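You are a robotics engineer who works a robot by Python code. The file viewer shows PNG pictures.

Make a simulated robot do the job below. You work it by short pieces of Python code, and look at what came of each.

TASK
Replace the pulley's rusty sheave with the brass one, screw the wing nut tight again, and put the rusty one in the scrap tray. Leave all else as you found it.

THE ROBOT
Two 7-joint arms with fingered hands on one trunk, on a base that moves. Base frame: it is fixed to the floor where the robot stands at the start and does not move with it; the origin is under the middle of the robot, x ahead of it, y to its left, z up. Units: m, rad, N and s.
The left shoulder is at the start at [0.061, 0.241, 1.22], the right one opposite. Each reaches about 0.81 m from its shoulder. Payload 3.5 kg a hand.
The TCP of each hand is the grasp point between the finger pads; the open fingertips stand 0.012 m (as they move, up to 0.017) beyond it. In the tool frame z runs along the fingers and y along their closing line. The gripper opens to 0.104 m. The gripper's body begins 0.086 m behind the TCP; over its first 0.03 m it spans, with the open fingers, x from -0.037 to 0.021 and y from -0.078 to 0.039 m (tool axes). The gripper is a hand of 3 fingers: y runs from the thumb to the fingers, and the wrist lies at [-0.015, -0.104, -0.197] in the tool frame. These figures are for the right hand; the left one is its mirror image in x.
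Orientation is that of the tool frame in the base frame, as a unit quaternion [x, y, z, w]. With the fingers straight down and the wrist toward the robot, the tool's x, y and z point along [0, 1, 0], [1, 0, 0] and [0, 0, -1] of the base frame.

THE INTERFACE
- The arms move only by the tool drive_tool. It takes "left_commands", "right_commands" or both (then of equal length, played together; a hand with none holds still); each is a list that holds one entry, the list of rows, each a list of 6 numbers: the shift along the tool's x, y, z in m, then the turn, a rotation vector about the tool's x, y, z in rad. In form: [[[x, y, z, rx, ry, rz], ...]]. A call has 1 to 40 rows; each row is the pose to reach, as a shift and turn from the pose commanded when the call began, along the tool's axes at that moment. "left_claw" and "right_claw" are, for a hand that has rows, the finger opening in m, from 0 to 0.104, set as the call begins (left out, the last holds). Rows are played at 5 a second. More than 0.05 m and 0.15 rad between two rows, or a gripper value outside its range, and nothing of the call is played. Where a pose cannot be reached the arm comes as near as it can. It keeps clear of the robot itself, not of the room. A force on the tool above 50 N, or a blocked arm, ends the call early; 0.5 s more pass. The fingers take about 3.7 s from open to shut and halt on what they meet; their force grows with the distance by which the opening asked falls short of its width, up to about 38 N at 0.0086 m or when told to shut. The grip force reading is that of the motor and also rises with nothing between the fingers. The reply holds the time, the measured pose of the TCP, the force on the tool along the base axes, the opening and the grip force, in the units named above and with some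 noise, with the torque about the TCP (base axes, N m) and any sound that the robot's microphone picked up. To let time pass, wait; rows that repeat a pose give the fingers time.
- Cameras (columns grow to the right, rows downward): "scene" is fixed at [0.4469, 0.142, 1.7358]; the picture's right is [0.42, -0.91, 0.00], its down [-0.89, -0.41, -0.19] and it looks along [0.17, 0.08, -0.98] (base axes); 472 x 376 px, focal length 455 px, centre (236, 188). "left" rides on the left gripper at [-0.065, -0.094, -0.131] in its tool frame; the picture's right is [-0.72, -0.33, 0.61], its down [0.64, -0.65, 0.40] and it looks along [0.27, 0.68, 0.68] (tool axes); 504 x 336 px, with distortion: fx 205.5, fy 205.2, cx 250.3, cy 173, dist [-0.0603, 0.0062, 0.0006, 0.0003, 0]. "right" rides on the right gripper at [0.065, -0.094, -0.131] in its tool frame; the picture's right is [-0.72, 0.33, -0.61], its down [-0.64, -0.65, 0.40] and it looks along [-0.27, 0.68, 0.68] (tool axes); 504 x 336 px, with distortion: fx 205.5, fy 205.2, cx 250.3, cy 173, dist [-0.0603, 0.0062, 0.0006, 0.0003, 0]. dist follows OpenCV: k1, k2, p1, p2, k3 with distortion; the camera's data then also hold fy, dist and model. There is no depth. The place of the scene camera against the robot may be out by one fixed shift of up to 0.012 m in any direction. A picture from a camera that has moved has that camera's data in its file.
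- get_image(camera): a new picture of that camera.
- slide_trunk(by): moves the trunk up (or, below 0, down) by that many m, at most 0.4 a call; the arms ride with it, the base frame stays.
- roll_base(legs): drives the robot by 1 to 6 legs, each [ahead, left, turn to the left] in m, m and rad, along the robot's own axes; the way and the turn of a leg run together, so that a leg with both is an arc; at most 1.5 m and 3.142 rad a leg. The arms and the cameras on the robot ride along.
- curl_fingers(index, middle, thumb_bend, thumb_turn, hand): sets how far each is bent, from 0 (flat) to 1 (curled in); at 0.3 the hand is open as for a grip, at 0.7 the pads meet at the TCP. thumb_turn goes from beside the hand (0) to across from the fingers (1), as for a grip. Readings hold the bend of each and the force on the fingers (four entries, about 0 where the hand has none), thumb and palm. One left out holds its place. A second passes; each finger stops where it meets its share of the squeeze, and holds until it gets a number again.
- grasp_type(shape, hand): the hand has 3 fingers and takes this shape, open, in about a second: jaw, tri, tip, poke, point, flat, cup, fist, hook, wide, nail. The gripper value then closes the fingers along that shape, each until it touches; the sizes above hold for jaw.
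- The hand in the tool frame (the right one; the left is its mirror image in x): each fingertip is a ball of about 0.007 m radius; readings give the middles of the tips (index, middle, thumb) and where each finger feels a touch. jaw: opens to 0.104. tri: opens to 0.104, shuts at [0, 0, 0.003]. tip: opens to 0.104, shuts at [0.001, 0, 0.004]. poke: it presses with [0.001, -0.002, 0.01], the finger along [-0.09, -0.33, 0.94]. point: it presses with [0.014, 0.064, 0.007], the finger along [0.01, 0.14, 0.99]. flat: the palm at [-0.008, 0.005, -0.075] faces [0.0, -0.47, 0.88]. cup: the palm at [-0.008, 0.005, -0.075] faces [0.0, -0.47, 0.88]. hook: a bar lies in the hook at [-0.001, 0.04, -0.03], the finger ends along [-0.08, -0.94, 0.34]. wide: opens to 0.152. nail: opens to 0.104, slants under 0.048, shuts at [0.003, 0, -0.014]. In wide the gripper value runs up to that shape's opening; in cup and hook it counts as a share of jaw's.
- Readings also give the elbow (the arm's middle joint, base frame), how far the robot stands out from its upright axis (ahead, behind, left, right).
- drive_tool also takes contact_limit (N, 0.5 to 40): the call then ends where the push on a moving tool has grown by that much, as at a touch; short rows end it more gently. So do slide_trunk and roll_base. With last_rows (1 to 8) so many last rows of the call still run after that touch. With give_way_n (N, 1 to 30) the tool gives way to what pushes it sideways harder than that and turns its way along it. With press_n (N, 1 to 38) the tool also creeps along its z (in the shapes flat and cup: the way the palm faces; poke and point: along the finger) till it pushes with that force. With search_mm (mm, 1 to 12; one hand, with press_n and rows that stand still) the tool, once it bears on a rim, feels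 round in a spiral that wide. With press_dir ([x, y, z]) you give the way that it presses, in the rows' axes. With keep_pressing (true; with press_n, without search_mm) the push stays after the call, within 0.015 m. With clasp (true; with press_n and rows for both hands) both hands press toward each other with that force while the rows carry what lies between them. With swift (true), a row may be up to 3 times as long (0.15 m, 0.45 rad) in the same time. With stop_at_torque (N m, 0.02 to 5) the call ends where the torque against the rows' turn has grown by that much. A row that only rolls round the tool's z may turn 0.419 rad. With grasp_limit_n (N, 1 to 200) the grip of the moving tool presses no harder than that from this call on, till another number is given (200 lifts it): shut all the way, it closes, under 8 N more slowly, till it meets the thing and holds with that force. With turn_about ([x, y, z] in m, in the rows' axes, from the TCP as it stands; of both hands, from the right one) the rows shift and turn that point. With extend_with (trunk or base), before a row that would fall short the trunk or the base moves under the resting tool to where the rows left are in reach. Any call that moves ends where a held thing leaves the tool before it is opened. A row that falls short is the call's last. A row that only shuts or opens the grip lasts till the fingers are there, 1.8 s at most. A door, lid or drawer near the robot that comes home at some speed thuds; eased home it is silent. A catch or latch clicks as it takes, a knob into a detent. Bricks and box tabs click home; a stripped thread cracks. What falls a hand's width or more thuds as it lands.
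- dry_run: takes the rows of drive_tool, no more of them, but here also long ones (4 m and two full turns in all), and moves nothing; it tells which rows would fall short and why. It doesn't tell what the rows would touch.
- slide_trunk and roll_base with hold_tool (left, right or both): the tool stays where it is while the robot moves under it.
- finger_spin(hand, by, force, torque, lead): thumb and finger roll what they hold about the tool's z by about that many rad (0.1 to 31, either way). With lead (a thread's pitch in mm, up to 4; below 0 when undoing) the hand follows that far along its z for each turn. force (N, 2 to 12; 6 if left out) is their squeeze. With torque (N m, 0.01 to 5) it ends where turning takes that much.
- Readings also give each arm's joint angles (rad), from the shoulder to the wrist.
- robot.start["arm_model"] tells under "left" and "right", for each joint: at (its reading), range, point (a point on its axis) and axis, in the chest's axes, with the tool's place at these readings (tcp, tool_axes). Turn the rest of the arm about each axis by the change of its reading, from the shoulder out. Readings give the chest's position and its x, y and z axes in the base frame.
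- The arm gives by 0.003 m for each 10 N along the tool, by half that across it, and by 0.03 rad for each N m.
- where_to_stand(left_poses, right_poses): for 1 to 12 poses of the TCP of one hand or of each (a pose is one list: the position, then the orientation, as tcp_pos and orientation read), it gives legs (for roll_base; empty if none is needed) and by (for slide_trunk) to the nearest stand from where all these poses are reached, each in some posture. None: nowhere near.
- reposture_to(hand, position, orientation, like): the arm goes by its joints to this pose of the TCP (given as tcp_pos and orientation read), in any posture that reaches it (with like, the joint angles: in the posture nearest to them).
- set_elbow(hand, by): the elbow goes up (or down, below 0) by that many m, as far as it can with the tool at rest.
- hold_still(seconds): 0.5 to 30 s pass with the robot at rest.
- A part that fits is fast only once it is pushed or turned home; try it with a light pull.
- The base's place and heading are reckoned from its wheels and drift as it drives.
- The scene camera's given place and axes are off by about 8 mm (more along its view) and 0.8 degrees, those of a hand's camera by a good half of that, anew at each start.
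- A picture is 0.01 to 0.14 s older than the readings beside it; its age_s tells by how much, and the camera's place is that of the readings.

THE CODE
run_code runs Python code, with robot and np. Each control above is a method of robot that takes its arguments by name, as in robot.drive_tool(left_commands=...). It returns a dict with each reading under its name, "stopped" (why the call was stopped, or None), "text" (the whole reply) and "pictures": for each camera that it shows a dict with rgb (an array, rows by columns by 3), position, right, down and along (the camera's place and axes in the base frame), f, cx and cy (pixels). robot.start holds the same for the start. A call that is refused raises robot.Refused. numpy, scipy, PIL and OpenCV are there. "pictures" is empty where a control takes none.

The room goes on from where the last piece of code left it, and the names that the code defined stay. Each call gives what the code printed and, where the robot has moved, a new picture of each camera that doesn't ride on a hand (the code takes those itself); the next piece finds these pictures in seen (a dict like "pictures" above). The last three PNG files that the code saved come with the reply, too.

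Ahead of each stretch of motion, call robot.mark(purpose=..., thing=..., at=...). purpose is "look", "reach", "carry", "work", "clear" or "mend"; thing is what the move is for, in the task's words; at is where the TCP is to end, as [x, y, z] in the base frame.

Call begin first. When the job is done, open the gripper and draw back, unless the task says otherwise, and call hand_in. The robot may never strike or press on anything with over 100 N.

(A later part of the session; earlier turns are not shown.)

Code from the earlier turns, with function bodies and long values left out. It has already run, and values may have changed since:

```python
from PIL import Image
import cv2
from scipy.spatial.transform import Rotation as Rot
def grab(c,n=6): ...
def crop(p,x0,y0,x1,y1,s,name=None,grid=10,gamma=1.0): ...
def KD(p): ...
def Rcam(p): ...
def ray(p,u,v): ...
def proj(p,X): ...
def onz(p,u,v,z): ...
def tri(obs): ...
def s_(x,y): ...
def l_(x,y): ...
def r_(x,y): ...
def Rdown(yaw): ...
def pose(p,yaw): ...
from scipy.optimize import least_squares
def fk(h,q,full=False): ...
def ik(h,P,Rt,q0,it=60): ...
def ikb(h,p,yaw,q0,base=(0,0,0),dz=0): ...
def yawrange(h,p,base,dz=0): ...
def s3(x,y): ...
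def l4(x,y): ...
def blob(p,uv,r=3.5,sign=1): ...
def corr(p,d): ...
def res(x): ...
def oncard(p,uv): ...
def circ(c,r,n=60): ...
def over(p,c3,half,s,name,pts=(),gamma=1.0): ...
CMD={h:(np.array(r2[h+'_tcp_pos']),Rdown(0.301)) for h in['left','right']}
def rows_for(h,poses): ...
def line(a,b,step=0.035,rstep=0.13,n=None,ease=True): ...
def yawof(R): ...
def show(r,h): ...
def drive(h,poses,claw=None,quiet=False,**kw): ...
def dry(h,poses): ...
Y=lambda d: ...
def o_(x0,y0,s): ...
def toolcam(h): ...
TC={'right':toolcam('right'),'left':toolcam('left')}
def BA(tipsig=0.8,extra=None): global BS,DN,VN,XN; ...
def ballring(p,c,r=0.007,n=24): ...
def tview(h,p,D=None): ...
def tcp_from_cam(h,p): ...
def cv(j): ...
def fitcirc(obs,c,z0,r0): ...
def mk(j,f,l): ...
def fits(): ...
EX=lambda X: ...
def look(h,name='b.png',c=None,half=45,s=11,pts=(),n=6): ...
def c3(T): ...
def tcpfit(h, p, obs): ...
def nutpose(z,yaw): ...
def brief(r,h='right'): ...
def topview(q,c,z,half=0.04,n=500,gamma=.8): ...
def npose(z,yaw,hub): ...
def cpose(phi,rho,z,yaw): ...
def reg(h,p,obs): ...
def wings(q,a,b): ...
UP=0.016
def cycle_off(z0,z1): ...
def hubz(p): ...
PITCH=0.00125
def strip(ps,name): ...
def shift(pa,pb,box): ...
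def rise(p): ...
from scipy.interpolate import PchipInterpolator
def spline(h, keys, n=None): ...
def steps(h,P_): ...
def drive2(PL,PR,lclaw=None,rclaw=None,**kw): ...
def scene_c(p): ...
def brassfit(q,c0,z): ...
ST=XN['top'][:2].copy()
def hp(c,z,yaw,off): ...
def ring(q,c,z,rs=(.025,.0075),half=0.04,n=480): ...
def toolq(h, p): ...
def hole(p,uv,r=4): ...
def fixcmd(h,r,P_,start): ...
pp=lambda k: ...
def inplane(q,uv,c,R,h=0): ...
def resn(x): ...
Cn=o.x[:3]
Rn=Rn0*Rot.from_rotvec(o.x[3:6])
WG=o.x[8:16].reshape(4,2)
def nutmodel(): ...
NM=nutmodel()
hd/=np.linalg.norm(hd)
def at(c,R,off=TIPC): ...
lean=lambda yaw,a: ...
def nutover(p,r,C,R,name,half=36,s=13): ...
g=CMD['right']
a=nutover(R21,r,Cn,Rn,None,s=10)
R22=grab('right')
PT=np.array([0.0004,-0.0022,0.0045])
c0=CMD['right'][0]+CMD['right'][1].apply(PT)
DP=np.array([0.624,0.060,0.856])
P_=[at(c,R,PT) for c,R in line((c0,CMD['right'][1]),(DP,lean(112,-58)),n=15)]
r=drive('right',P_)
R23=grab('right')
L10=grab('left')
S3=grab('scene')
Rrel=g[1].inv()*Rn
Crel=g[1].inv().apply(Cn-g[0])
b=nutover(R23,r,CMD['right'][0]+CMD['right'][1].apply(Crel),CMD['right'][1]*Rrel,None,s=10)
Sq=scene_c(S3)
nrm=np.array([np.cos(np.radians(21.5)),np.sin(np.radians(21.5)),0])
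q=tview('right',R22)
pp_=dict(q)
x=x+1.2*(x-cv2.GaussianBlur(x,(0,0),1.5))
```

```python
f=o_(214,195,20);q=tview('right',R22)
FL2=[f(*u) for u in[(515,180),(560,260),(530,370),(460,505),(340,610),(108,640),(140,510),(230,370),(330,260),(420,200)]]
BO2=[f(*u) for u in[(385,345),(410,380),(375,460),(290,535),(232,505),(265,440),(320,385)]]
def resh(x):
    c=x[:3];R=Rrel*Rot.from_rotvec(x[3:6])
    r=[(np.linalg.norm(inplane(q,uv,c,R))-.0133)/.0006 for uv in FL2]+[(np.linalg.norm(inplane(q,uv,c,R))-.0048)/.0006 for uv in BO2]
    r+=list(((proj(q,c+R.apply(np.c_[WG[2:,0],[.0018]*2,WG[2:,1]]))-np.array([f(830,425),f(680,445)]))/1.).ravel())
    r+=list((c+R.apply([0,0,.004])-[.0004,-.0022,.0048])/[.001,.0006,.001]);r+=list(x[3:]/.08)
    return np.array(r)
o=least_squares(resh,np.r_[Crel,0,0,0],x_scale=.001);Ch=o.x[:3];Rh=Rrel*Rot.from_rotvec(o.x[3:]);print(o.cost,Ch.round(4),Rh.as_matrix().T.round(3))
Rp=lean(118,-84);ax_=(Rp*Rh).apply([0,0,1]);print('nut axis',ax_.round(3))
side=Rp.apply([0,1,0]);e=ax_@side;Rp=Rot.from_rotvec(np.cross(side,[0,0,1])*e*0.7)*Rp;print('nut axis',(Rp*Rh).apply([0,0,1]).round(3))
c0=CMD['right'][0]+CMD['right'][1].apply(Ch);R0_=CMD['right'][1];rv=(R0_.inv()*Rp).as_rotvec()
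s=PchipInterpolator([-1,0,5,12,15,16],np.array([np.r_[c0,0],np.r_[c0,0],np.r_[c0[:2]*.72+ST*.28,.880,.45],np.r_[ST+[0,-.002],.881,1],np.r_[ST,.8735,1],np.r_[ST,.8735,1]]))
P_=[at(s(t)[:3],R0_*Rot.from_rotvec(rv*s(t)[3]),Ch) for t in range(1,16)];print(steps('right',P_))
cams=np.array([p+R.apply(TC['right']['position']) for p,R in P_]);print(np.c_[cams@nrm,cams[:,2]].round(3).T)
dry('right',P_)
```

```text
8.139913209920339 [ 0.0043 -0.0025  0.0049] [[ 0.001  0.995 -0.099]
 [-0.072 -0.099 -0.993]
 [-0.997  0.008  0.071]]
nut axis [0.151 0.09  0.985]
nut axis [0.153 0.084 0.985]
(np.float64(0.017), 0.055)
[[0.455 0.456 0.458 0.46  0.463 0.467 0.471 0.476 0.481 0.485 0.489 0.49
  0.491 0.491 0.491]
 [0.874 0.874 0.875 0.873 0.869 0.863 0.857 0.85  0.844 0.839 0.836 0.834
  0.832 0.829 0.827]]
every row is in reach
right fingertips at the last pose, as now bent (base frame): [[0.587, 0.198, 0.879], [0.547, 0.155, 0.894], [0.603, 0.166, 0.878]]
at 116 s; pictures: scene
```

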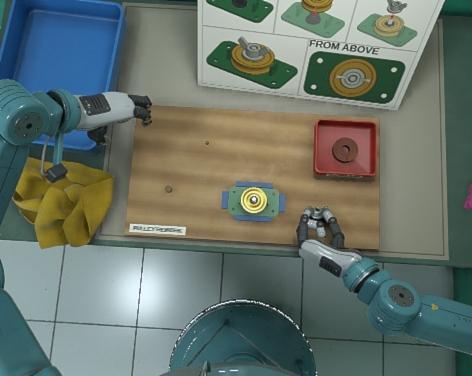

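```python
Rp=lean(101,-87);rv=(R0_.inv()*Rp).as_rotvec()
P_=[at(s(t)[:3],R0_*Rot.from_rotvec(rv*s(t)[3]),Ch) for t in range(1,16)]
cams=np.array([p+R.apply(TC['right']['position']) for p,R in P_]);print(np.c_[cams@nrm,cams[:,2]].round(3).T)
d=robot.dry_run(right_commands=rows_for('right',P_+[at(np.r_[ST,.864],lean(101,-93),Ch)]))['text'];print(d)
if d.startswith('every row'):
    robot.mark(purpose='carry',thing='wing nut',at=[float(v) for v in P_[-1][0]])
    r=drive('right',P_)
    R24=grab('right',10);L11=grab('left',10);S4=grab('scene',10)
    def three(R_,L_,S_):
        q=toolq('right',R_);W=CMD['right'][0]+CMD['right'][1].apply(Ch+Rh.apply(NM));stud=np.vstack([circ(XN['top'],.003,12),circ(XN['top']-[0,0,.005],.004,12)])
        Image.fromarray(np.hstack([over(q,XN['top']+[0,0,.006],24,14,None,gamma=.7),over(q,XN['top']+[0,0,.006],24,14,None,[W,stud],gamma=.7)])).save('a.png')
        Image.fromarray(np.hstack([over(corr(L_,DN[1]),XN['top']+[0,0,.008],28,12,None,[W[::2],stud]),over(scene_c(S_),XN['top'],21,16,None,[W[::2],stud])])).save('b.png')
    three(R24,L11,S4)
```

```text
[[0.454 0.453 0.452 0.451 0.452 0.453 0.455 0.458 0.461 0.464 0.466 0.467
  0.468 0.468 0.468]
 [0.873 0.874 0.874 0.872 0.868 0.861 0.854 0.846 0.839 0.833 0.829 0.828
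  0.826 0.822 0.82 ]]
every row is in reach
right fingertips at the last pose, as now bent (base frame): [[0.592, 0.2, 0.869], [0.539, 0.17, 0.875], [0.598, 0.165, 0.868]]
r t 119.5 stop: None | pos [0.5901, 0.1846, 0.879] d [-0.7  0.7  0.9] yaw 101.0 tilt [0.98 0.19] F [-0.7, 0.2, 0.4] M [0.04, -0.01, 0.02] gap 0.0189 grip 2.8 ff [3.7, 0.1, 0.1, 0.1, 3.8, 0.0] tips [[0.0001, 0.0158, 0.0041], [-0.0085, -0.0038, -0.0533], [0.0007, -0.0203, 0.0033]] {'right_touch': [[-0.0002, 0.0122, 0.005], None, [-0.0003, -0.0159, 0.0056]], "right joints allow a turn about the tool's z of": [1.745, -1.571]}
None origin 207 193 scale 14
None origin 207 193 scale 14
None origin 335 15 scale 12
None origin 232 177 scale 16
at 120 s; pictures: scene, a.png, b.png
```

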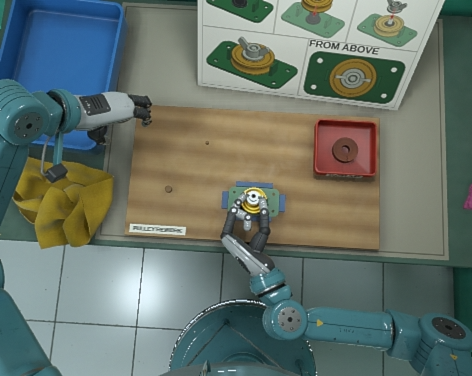

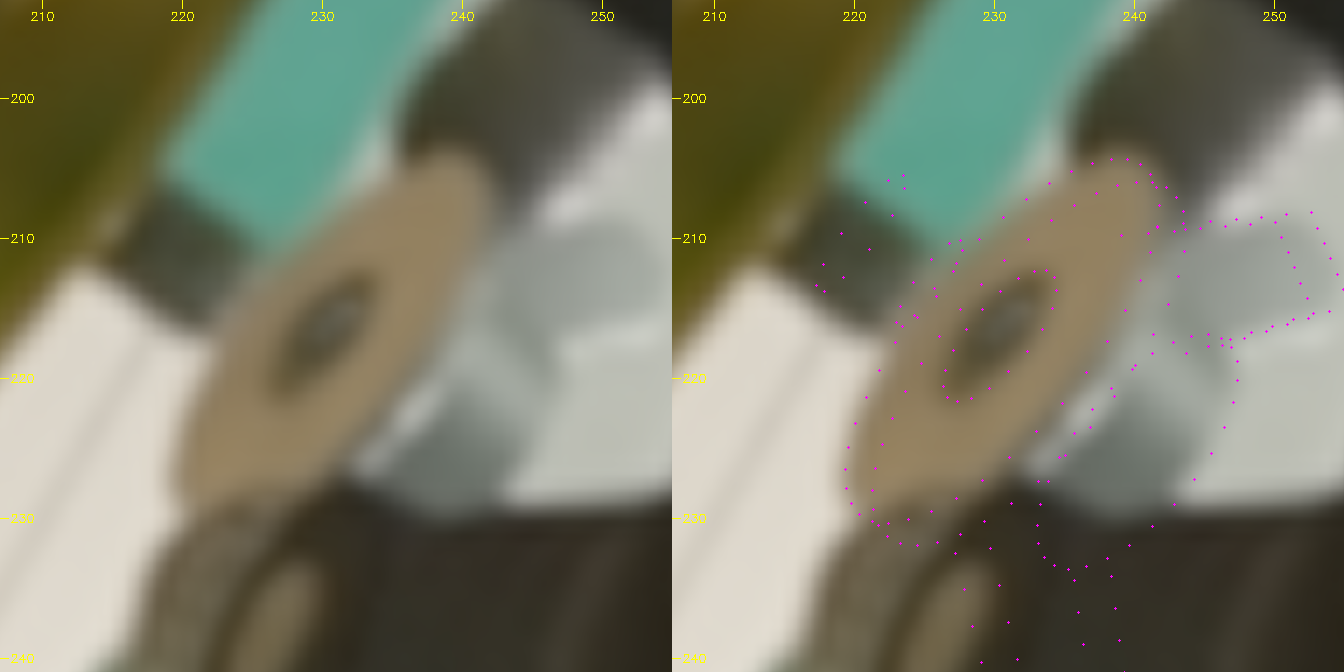

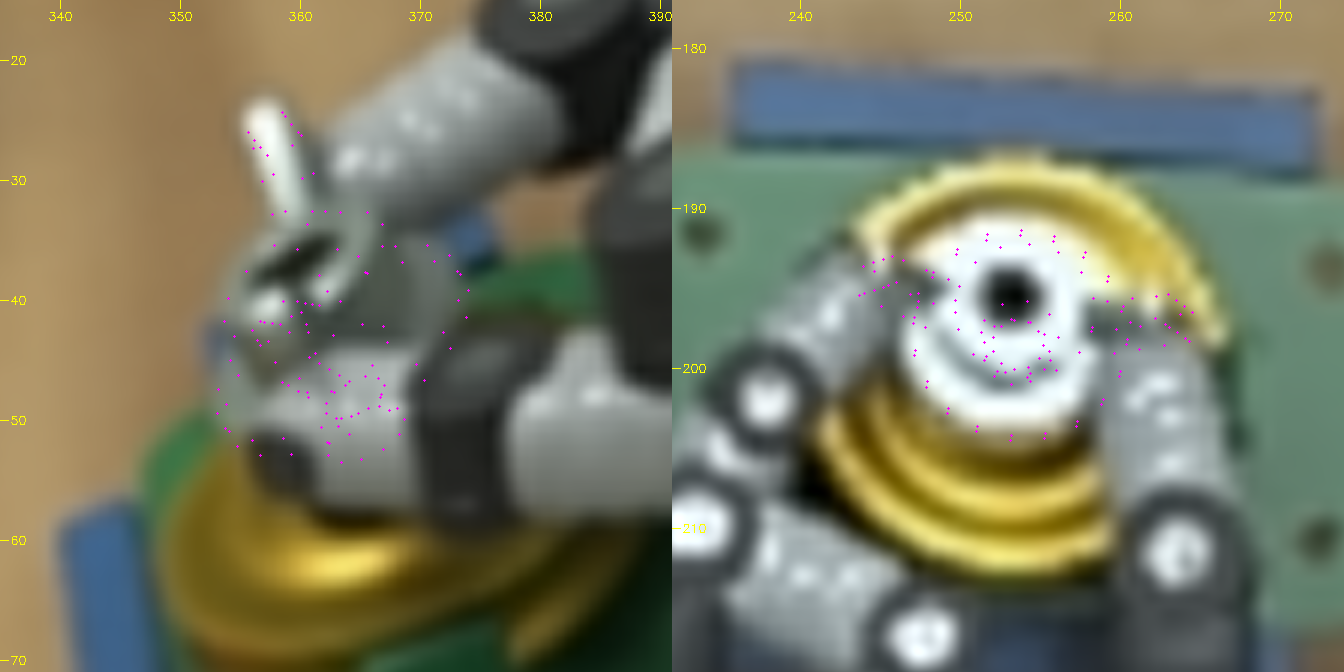

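```python
AIM=ST+[-.0008,-.0010]
P_=[at(np.r_[AIM,z],lean(101,-a),Ch) for z,a in[(.8725,88.5),(.8712,90.5),(.8697,92),(.8683,92.5)]]
r=drive('right',P_)
R25=grab('right',10);L12=grab('left',10);S5=grab('scene',10);three(R25,L12,S5)
```

```text
r t 120.6 stop: None | pos [0.5897, 0.1824, 0.8722] d [ 0.1 -0.4 -0.2] yaw 101.0 tilt [0.981 0.19 ] F [0.5, -0.3, 0.4] M [-0.01, 0.01, -0.04] gap 0.0189 grip 3.5 ff [3.7, 0.0, 0.0, 0.0, 3.8, 0.1] tips [[0.0001, 0.0158, 0.0041], [-0.0085, -0.0038, -0.0533], [0.0007, -0.0203, 0.0033]] {'right_touch': [[0.0, 0.0112, 0.0053], None, [0.0001, -0.0151, 0.004]], "right joints allow a turn about the tool's z of": [1.745, -1.571]}
None origin 211 196 scale 14
None origin 211 196 scale 14
None origin 335 15 scale 12
None origin 232 177 scale 16
at 121 s; pictures: scene, a.png, b.png
```

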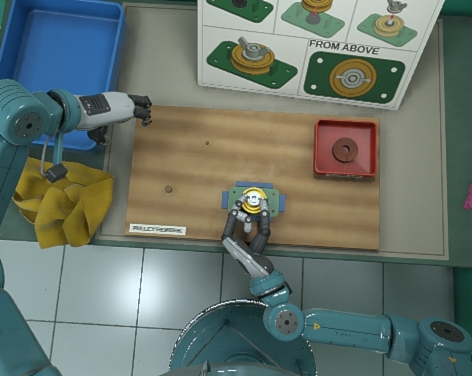

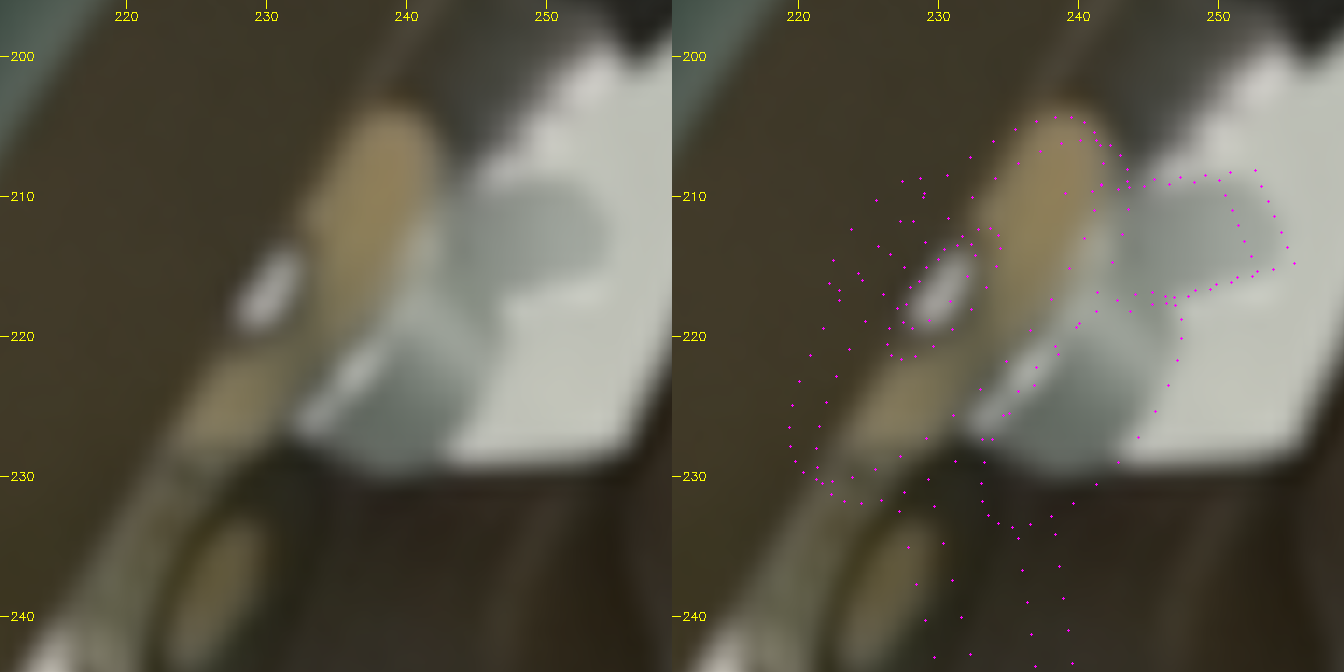

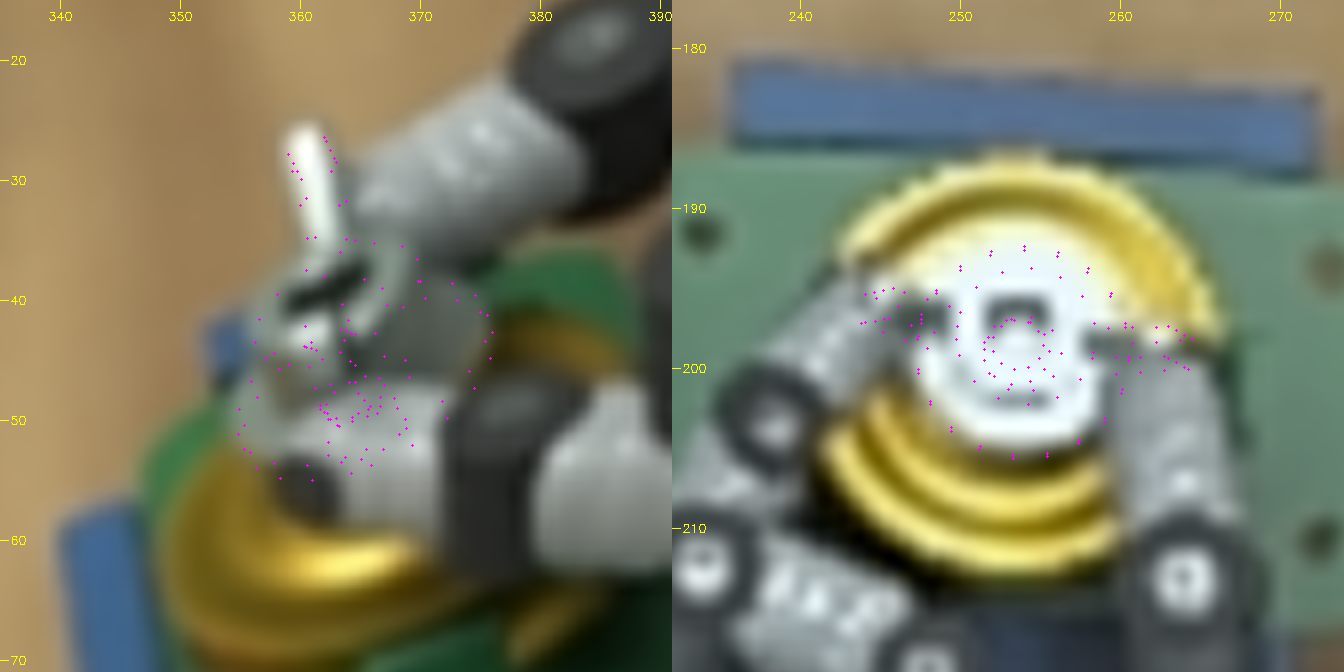

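```python
s0=CMD['right'];P_=[at(np.r_[AIM,z],lean(101,-92.5),Ch) for z in np.linspace(.8673,.8620,6)]
r=drive('right',P_,contact_limit=2.0);fixcmd('right',r,P_,s0)
R26=grab('right',10);L13=grab('left',10);S6=grab('scene',10);three(R26,L13,S6)
```

```text
r t 122.2 stop: None | pos [0.5904, 0.182, 0.8678] d [ 0.8 -0.8  1.7] yaw 101.0 tilt [0.981 0.19 ] F [0.5, -0.4, 0.2] M [0.03, -0.04, 0.03] gap 0.0189 grip 3.8 ff [3.8, 0.0, 0.1, 0.0, 4.1, 0.0] tips [[0.0001, 0.0158, 0.0041], [-0.0085, -0.0038, -0.0533], [0.0007, -0.0203, 0.0033]] {'right_touch': [[-0.0002, 0.0124, 0.0056], None, [0.0006, -0.0153, 0.0056]], "right joints allow a turn about the tool's z of": [1.745, -1.92]}
None origin 216 201 scale 14
None origin 216 201 scale 14
None origin 335 15 scale 12
None origin 232 177 scale 16
at 122 s; pictures: scene, a.png, b.png
```

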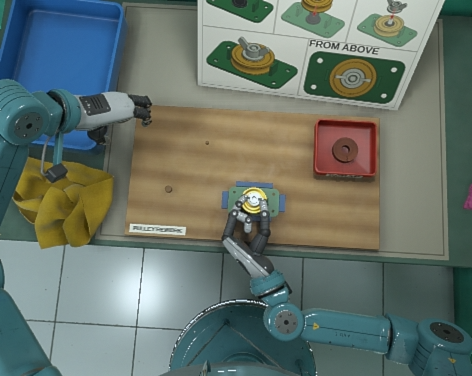

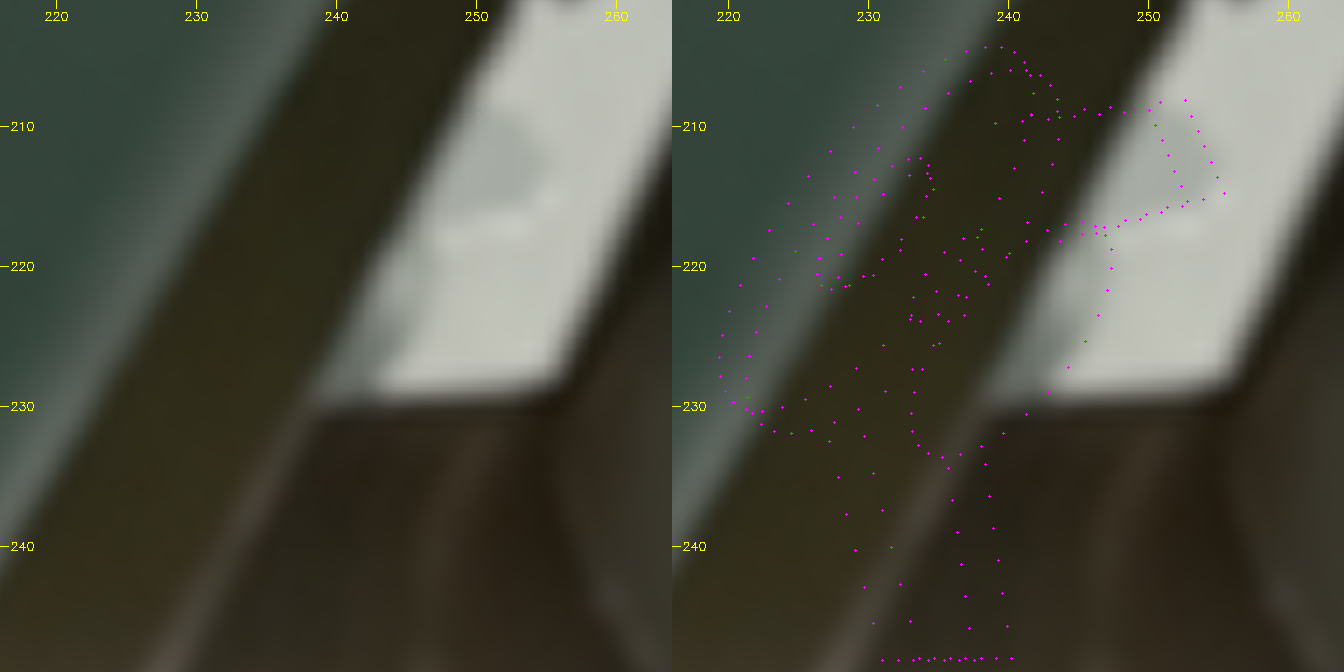

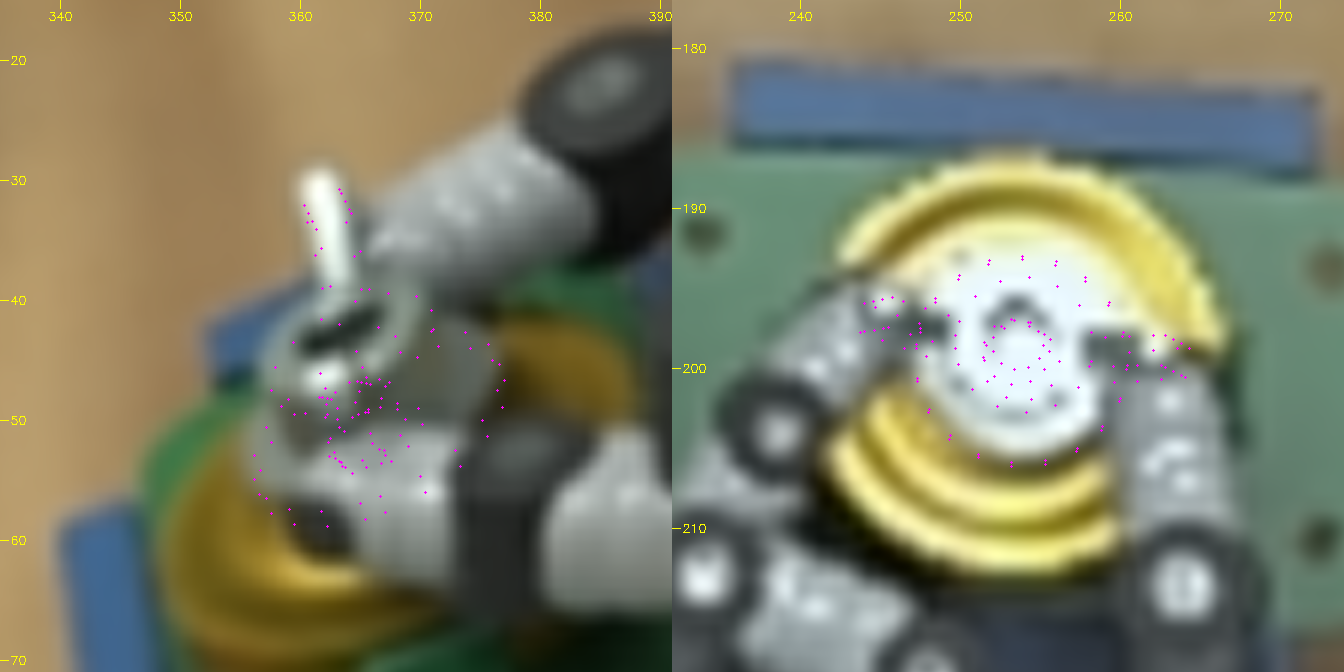

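```python
p0=CMD['right'][0];bk=-np.array([np.cos(np.radians(11)),np.sin(np.radians(11)),0])
K_=np.array([np.r_[p0,101,-92.5],np.r_[p0,101,-92.5],np.r_[p0+bk*.016+[0,0,.003],101,-88],np.r_[p0+bk*.016+[0,0,.022],104,-68],np.r_[ST+bk[:2]*.005,.897,125,-32],np.r_[ST,.896,160,0],np.r_[ST,.896,160,0]])
s=PchipInterpolator([0,3,6,10,16,23,24],K_);P_=[(s(t)[:3],lean(*s(t)[3:])) for t in range(1,24)];print(steps('right',P_))
cams=np.array([p+R.apply(TC['right']['position']) for p,R in P_]);print(np.c_[cams@nrm,cams[:,2]].round(3).T)
dry('right',P_)
```

```text
(np.float64(0.008), 0.157)
[[0.473 0.473 0.473 0.468 0.458 0.452 0.449 0.446 0.443 0.443 0.446 0.454
  0.467 0.482 0.5   0.517 0.537 0.561 0.587 0.611 0.631 0.644 0.649]
 [0.795 0.795 0.795 0.797 0.802 0.809 0.82  0.838 0.858 0.877 0.894 0.911
  0.929 0.946 0.961 0.974 0.985 0.997 1.007 1.016 1.022 1.026 1.027]]
every row is in reach
right fingertips at the last pose, as now bent (base frame): [[0.581, 0.188, 0.893], [0.603, 0.189, 0.95], [0.615, 0.175, 0.894]]
at 122 s; pictures: scene
```

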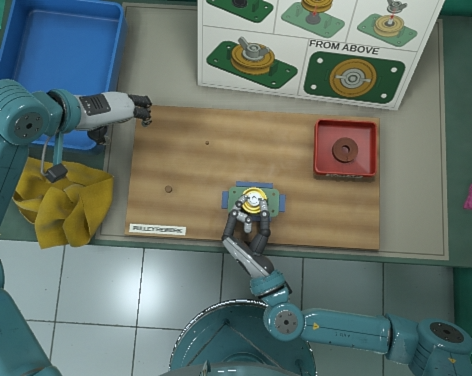

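```python
s=PchipInterpolator([0,3,6,10,17,25,26],K_);P_=[(s(t)[:3],lean(*s(t)[3:])) for t in range(1,26)];print(steps('right',P_))
robot.mark(purpose='reach',thing='wing nut',at=[0.596,0.182,0.878])
r=drive('right',P_,claw=0.034)
R27=grab('right',10);L14=grab('left',10);S7=grab('scene',10)
q=toolq('right',R27);over(q,XN['top'],60,8,'a.png',[np.array([XN[k] for k in XN if k[0]!='w'])],gamma=.7)
Image.fromarray(np.hstack([over(corr(L14,DN[1]),XN['top']+[0,0,.008],28,12,None),over(scene_c(S7),XN['top'],21,16,None)])).save('b.png')
```

```text
(np.float64(0.008), 0.137)
r t 128.5 stop: None | pos [0.5966, 0.1829, 0.8971] d [0.7 0.6 1.1] yaw 159.8 tilt [0.007 0.005] F [0.5, -0.5, -0.1] M [0.0, 0.02, -0.01] gap 0.0319 grip 0.0 ff [0.0, 0.0, 0.1, 0.0, 0.0, 0.0] tips [[0.0003, 0.0253, 0.0051], [-0.0092, -0.0031, -0.048], [-0.0002, -0.025, 0.0036]] {"right joints allow a turn about the tool's z of": [4.189, -1.047]}
a.png origin 161 164 scale 8
None origin 335 15 scale 12
None origin 232 177 scale 16
at 129 s; pictures: scene, a.png, b.png
```

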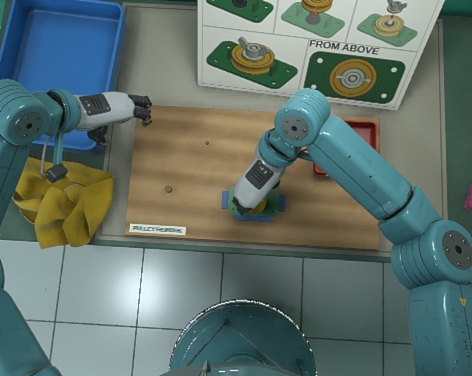

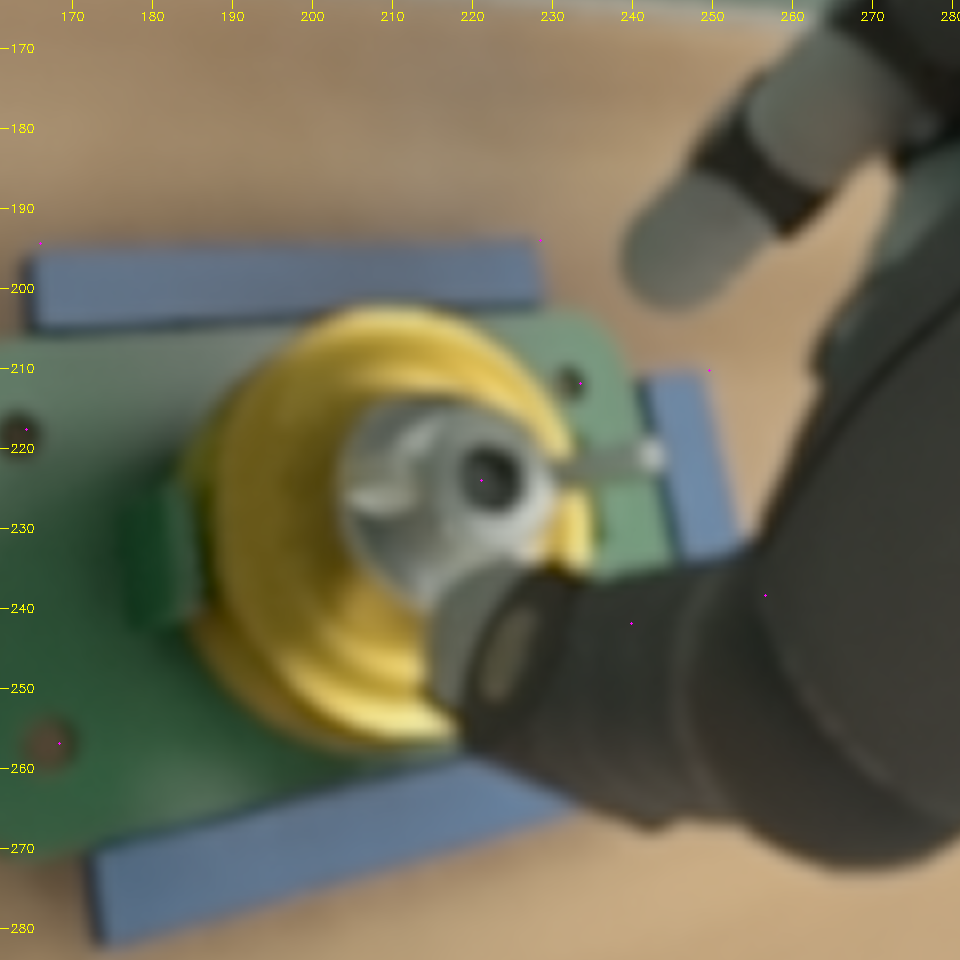

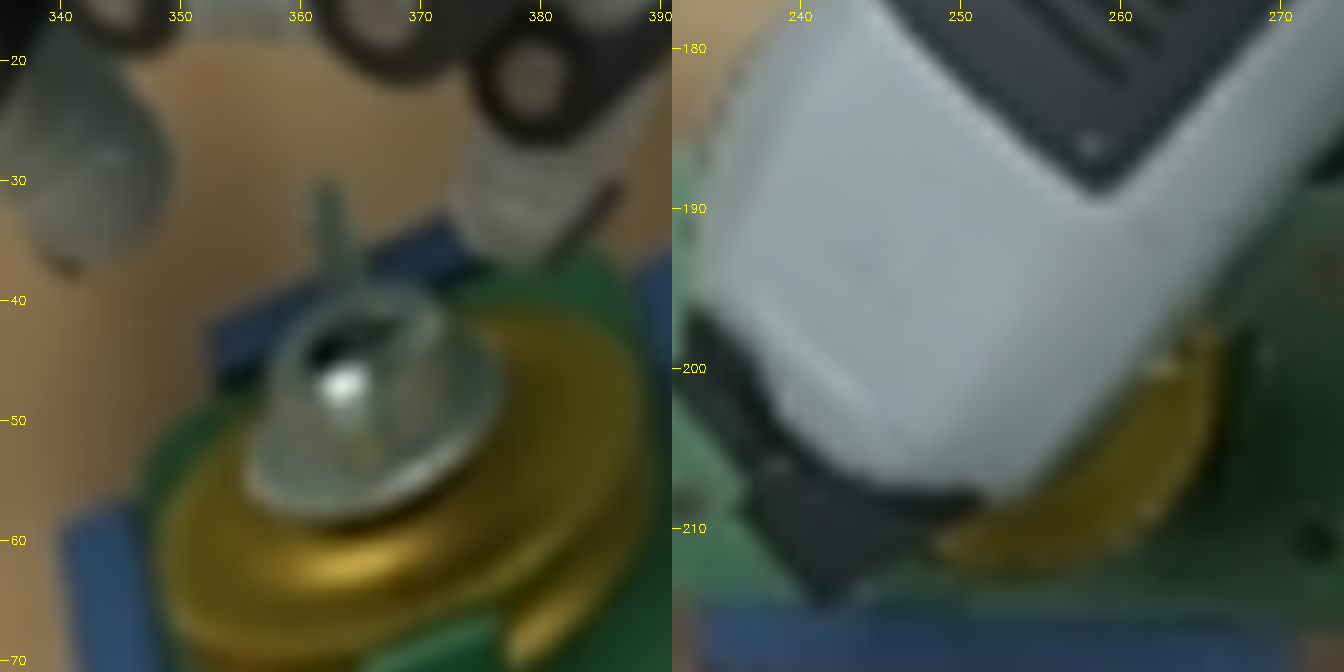

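```python
f=o_(161,164,8)
q=reg('right',R27,{'hNL':hole(R27,f(568,384)),'hNR':hole(R27,f(18,435),5),'hFR':hole(R27,f(48,745),5),'bn_l':f(538,242),'bn_r':f(33,252),'bl_nl':f(703,372)})
off=q['position']-toolq('right',R27)['position'];Rt=Rcam(q)@Rcam(tview('right',R27)).T;off2=q['position']-Rt@tview('right',R27)['position']-CMD['right'][0];print(off,off2)
wings(q,f(652,455),f(395,497))
NC=ST-off2[:2];HT=np.array([0.0,-0.0003]);Z=0.8782-off2[2];print(NC,Z)
r=drive('right',[npose(Z+d,160,HT) for d in(.016,.011,.005,.001,0)],claw=0.020,quiet=True);brief(r)
Pa=grab('right')
T=np.array(r['right_fingertips']);HT=(T[0,:2]+T[2,:2])/2*0.5;print(HT,T[0,1]-T[2,1])
strip([Pa],'b.png')
```

```text
reg shift [-0.9 -0.8  0.6] res 7.0
[-0.00178663 -0.00023535  0.00165106] [-0.00071955  0.0002615   0.00148032]
wing z rise 4.4 mm res [0.0011 0.0008] span 0.0337 angle 22.72487118714163
[0.59664004 0.18202914] 0.8767196821164499
t 129.8 None yaw 159.8 d [0.  0.1 1.4] z 0.8781 F [-0.3, 0.2, 0.1] M [0.04, 0.02, -0.01] gap 0.0203 ff [0.1, 0.0, 0.1] c [13.5 -1.2] r 22.6 tips [[0.0, 16.9, 3.9], [-8.9, -3.9, -46.6], [0.2, -19.4, 2.7]] []
[ 5.00e-05 -6.25e-04] 0.0363
at 130 s; pictures: scene, b.png
```

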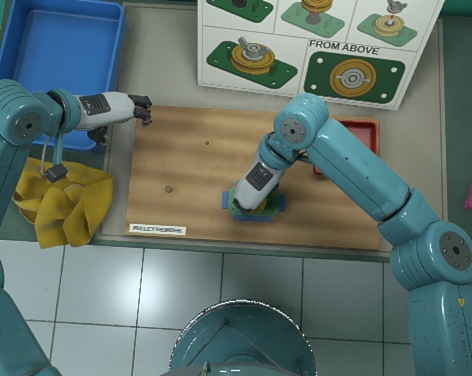

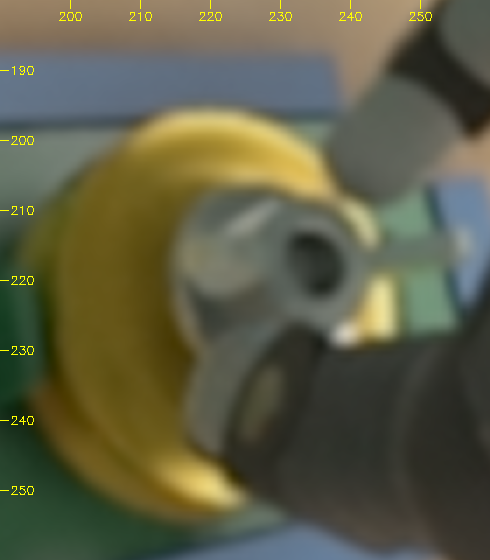

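```python
print(proj(toolq('right',Pa),np.r_[NC,0.8725-off2[2]]))
HT=np.array([0,-0.0006])
robot.mark(purpose='work',thing='wing nut',at=[0.596,0.182,0.874])
r=drive('right',[npose(Z-0.0005*(160-y)/190,y,HT) for y in[154,144,131,116,99,81,63,45,27,9,-7,-20,-27,-30]],claw=0.017,swift=True,quiet=True);brief(r);Z-=0.0005;TIN=168
QS=[grab('right')];LS=[L14,grab('left')];strip([Pa]+QS,'b.png')
def lstrip(ps,name): Image.fromarray(np.hstack([crop(p,340,20,395,80,8,gamma=.7) for p in ps])).save(name)
lstrip(LS,'a.png')
```

```text
[[234.81350064 218.07170776]]
t 133.1 None yaw -30.0 d [-0.1 -0.6  0.3] z 0.8765 F [-1.4, 0.7, 0.6] M [0.02, 0.0, 0.03] gap 0.0149 ff [2.2, 0.0, 2.8] c [ 8.9 -1.2] r 16.7 tips [[0.9, 13.5, 4.5], [-7.7, -3.4, -52.6], [-0.4, -15.1, 3.1]] []
at 133 s; pictures: scene, b.png, a.png
```

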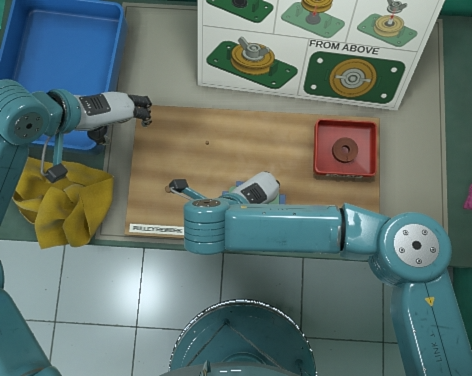

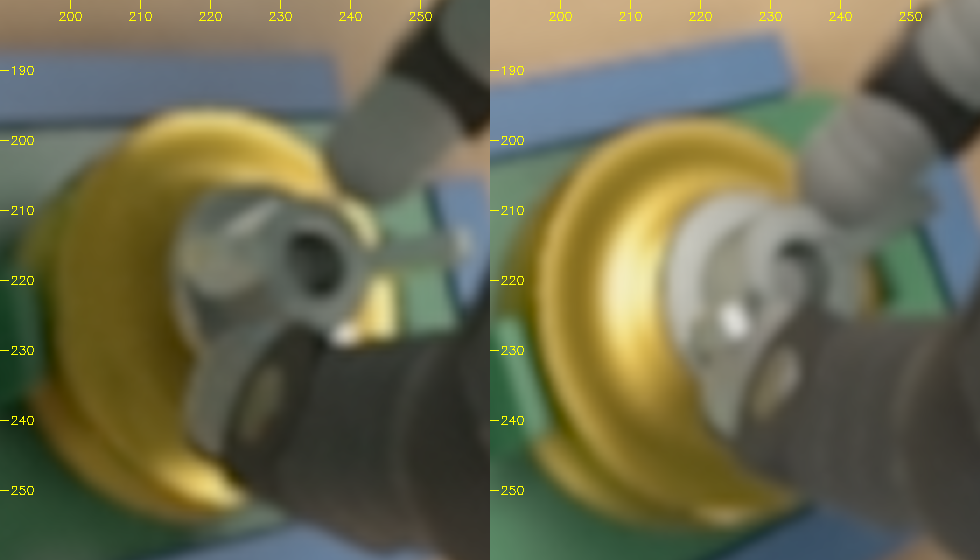

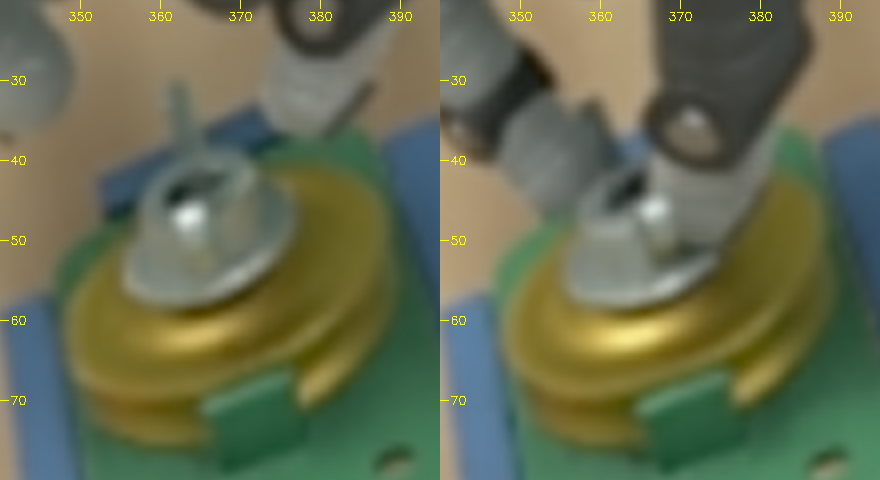

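```python
def back_on(z0):
    return [npose(z0+UP*u,y,HT) for y,u in[(-26,.1),(-15,.4),(2,.75),(22,1),(43,1),(64,1),(85,1),(106,1),(127,1),(146,1),(162,1),(173,.8),(177,.4),(174,.1)]]
def fw_on(z0,z1): return [npose(z0+(z1-z0)*max(0,150-y)/180,y,HT) for y in[165,152,137,120,102,84,66,48,30,12,-5,-19,-27,-30]]
ql_=corr(L14,DN[1]);dl=(proj(ql_,XN['top']+[0,0,-.007])-proj(ql_,XN['top']+[0,0,-.008]))[0]
for i in range(2):
    r=drive('right',back_on(Z)+fw_on(Z,Z-PITCH/2),claw=0.020 if i==0 else None,swift=True,quiet=True);Z-=PITCH/2;TIN+=180;brief(r)
    QS.append(grab('right'));LS.append(grab('left'));print(TIN,'sunk',shift(LS[1],LS[-1],(353,50,372,61))@dl/(dl@dl))
    if r['stopped'] or max(r['right_finger forces'])>5: break
strip(QS[-3:],'b.png');lstrip(LS[-3:],'a.png')
```

```text
t 139.3 None yaw -30.3 d [-0.1 -0.5  0.5] z 0.8761 F [-1.4, 0.1, 0.0] M [0.0, -0.01, 0.02] gap 0.0201 ff [0.6, 0.0, 2.0] c [10.   0.1] r 20.1 tips [[-0.1, 17.5, 3.9], [-9.7, -4.0, -47.1], [0.5, -17.6, 3.3]] []
348 sunk -0.5476633910935775
t 145.5 None yaw -30.2 d [0.  0.4 1. ] z 0.876 F [-1.8, -1.1, -0.6] M [0.01, -0.04, 0.05] gap 0.0207 ff [0.6, 0.1, 2.2] c [10.   0.1] r 20.1 tips [[-0.1, 17.5, 3.9], [-9.7, -4.0, -47.1], [0.5, -17.6, 3.3]] []
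528 sunk -1.0473087320929697
at 146 s; pictures: scene, b.png, a.png
```

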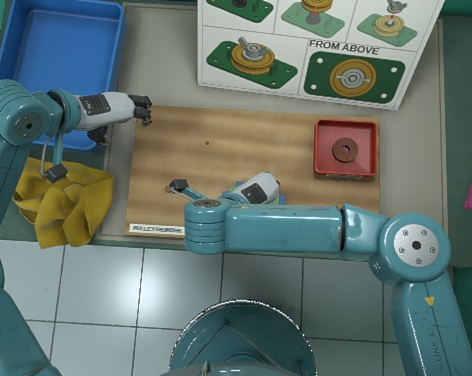

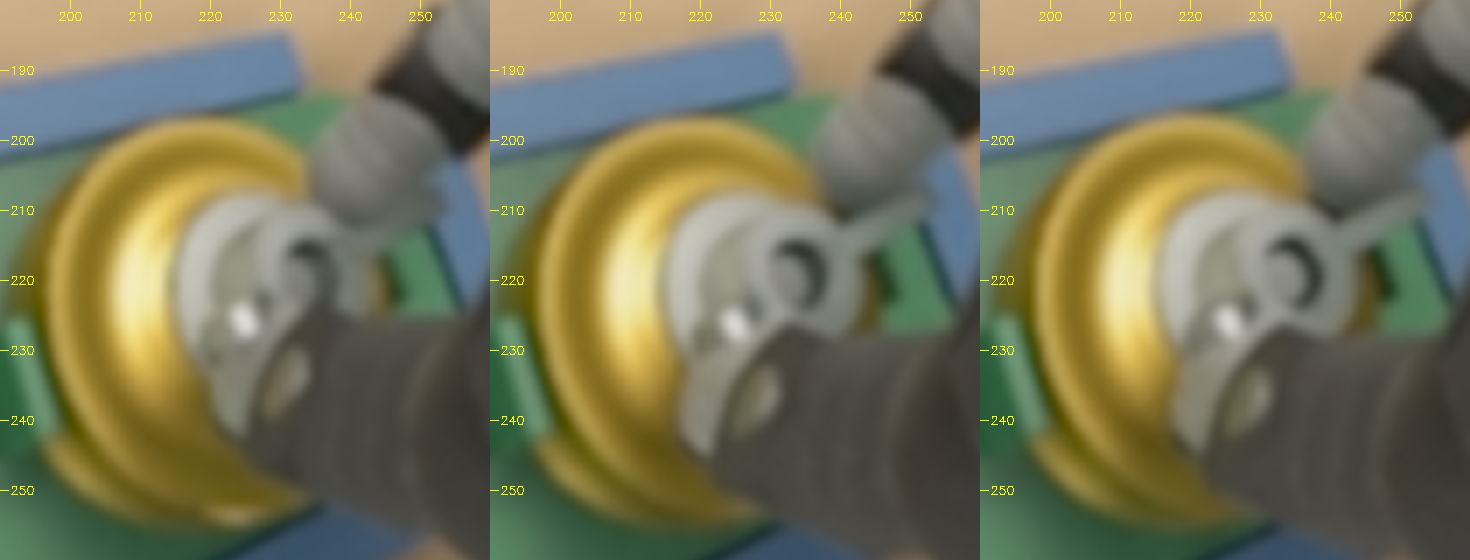

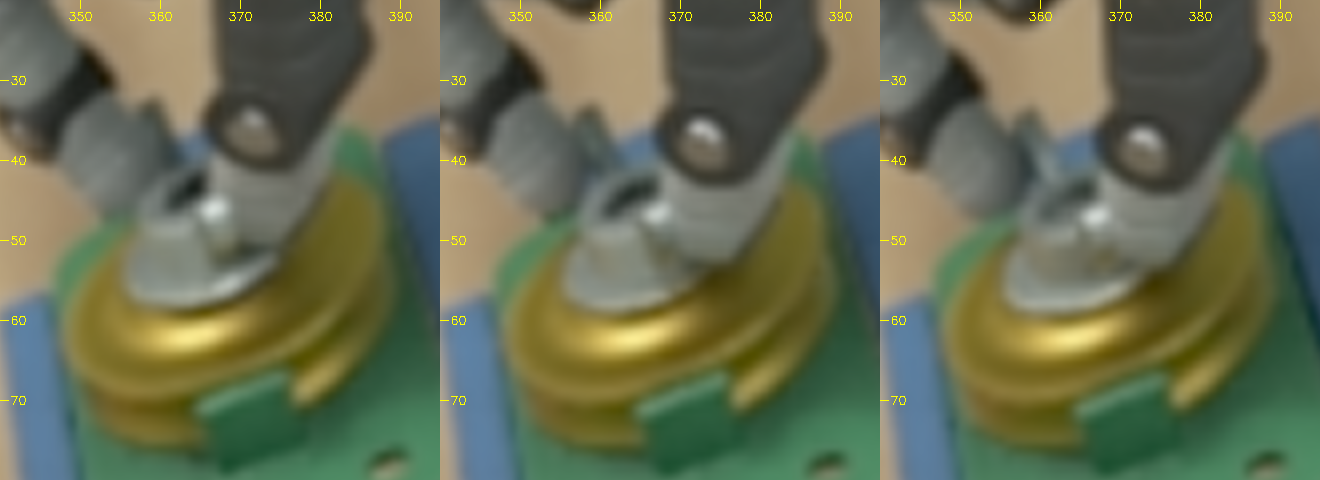

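```python
ok=True
for i in range(2):
    r=drive('right',back_on(Z)+fw_on(Z,Z-PITCH/2),swift=True,quiet=True);Z-=PITCH/2;TIN+=180;brief(r)
    QS.append(grab('right'));LS.append(grab('left'));print(TIN,'sunk',shift(LS[1],LS[-1],(353,50,372,61))@dl/(dl@dl))
    if r['stopped'] or max(r['right_finger forces'])>4 or r['right_moment'][2]>.12: ok=False;break
if ok:
    r=drive('right',back_on(Z)+[npose(Z,165,HT)],swift=True,quiet=True)
    s0=CMD['right'];P_=[npose(Z-PITCH/2*(165-y)/195,y,HT) for y in np.linspace(165,-30,25)[1:]]
    r=drive('right',P_,stop_at_torque=0.14,quiet=True);fixcmd('right',r,P_,s0);brief(r);Z=CMD['right'][0][2]
    QS.append(grab('right'));LS.append(grab('left'));print('sunk',shift(LS[1],LS[-1],(353,50,372,61))@dl/(dl@dl))
strip(QS[-3:],'b.png');lstrip(LS[-3:],'a.png')
```

```text
t 151.7 None yaw -30.1 d [0.3 0.4 1.3] z 0.8756 F [-2.5, 0.4, -0.5] M [0.0, -0.01, 0.01] gap 0.02 ff [0.3, 0.0, 2.4] c [11.3 -0.5] r 21.3 tips [[-0.1, 17.5, 3.9], [-9.7, -4.0, -47.1], [-1.0, -17.9, 1.9]] []
708 sunk -1.4664916366821183
t 157.8 None yaw -30.2 d [ 1.1 -0.3  0.5] z 0.8742 F [-1.8, -1.2, 1.4] M [0.0, 0.0, 0.04] gap 0.0195 ff [0.7, 0.0, 1.9] c [11.4 -0.5] r 21.4 tips [[-0.1, 17.5, 3.9], [-9.7, -4.0, -47.1], [0.1, -18.7, 2.6]] []
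888 sunk -1.0473087320929697
t 166.7 None yaw -30.1 d [-1.7 -0.4  1.8] z 0.8749 F [-1.3, -0.1, 0.2] M [0.04, 0.02, 0.04] gap 0.021 ff [1.2, 0.0, 1.8] c [ 7.4 -1.2] r 16.6 tips [[1.1, 14.2, 3.3], [-9.0, -3.6, -50.8], [-1.1, -15.4, 1.7]] []
sunk -1.885674541271267
at 167 s; pictures: scene, b.png, a.png
```

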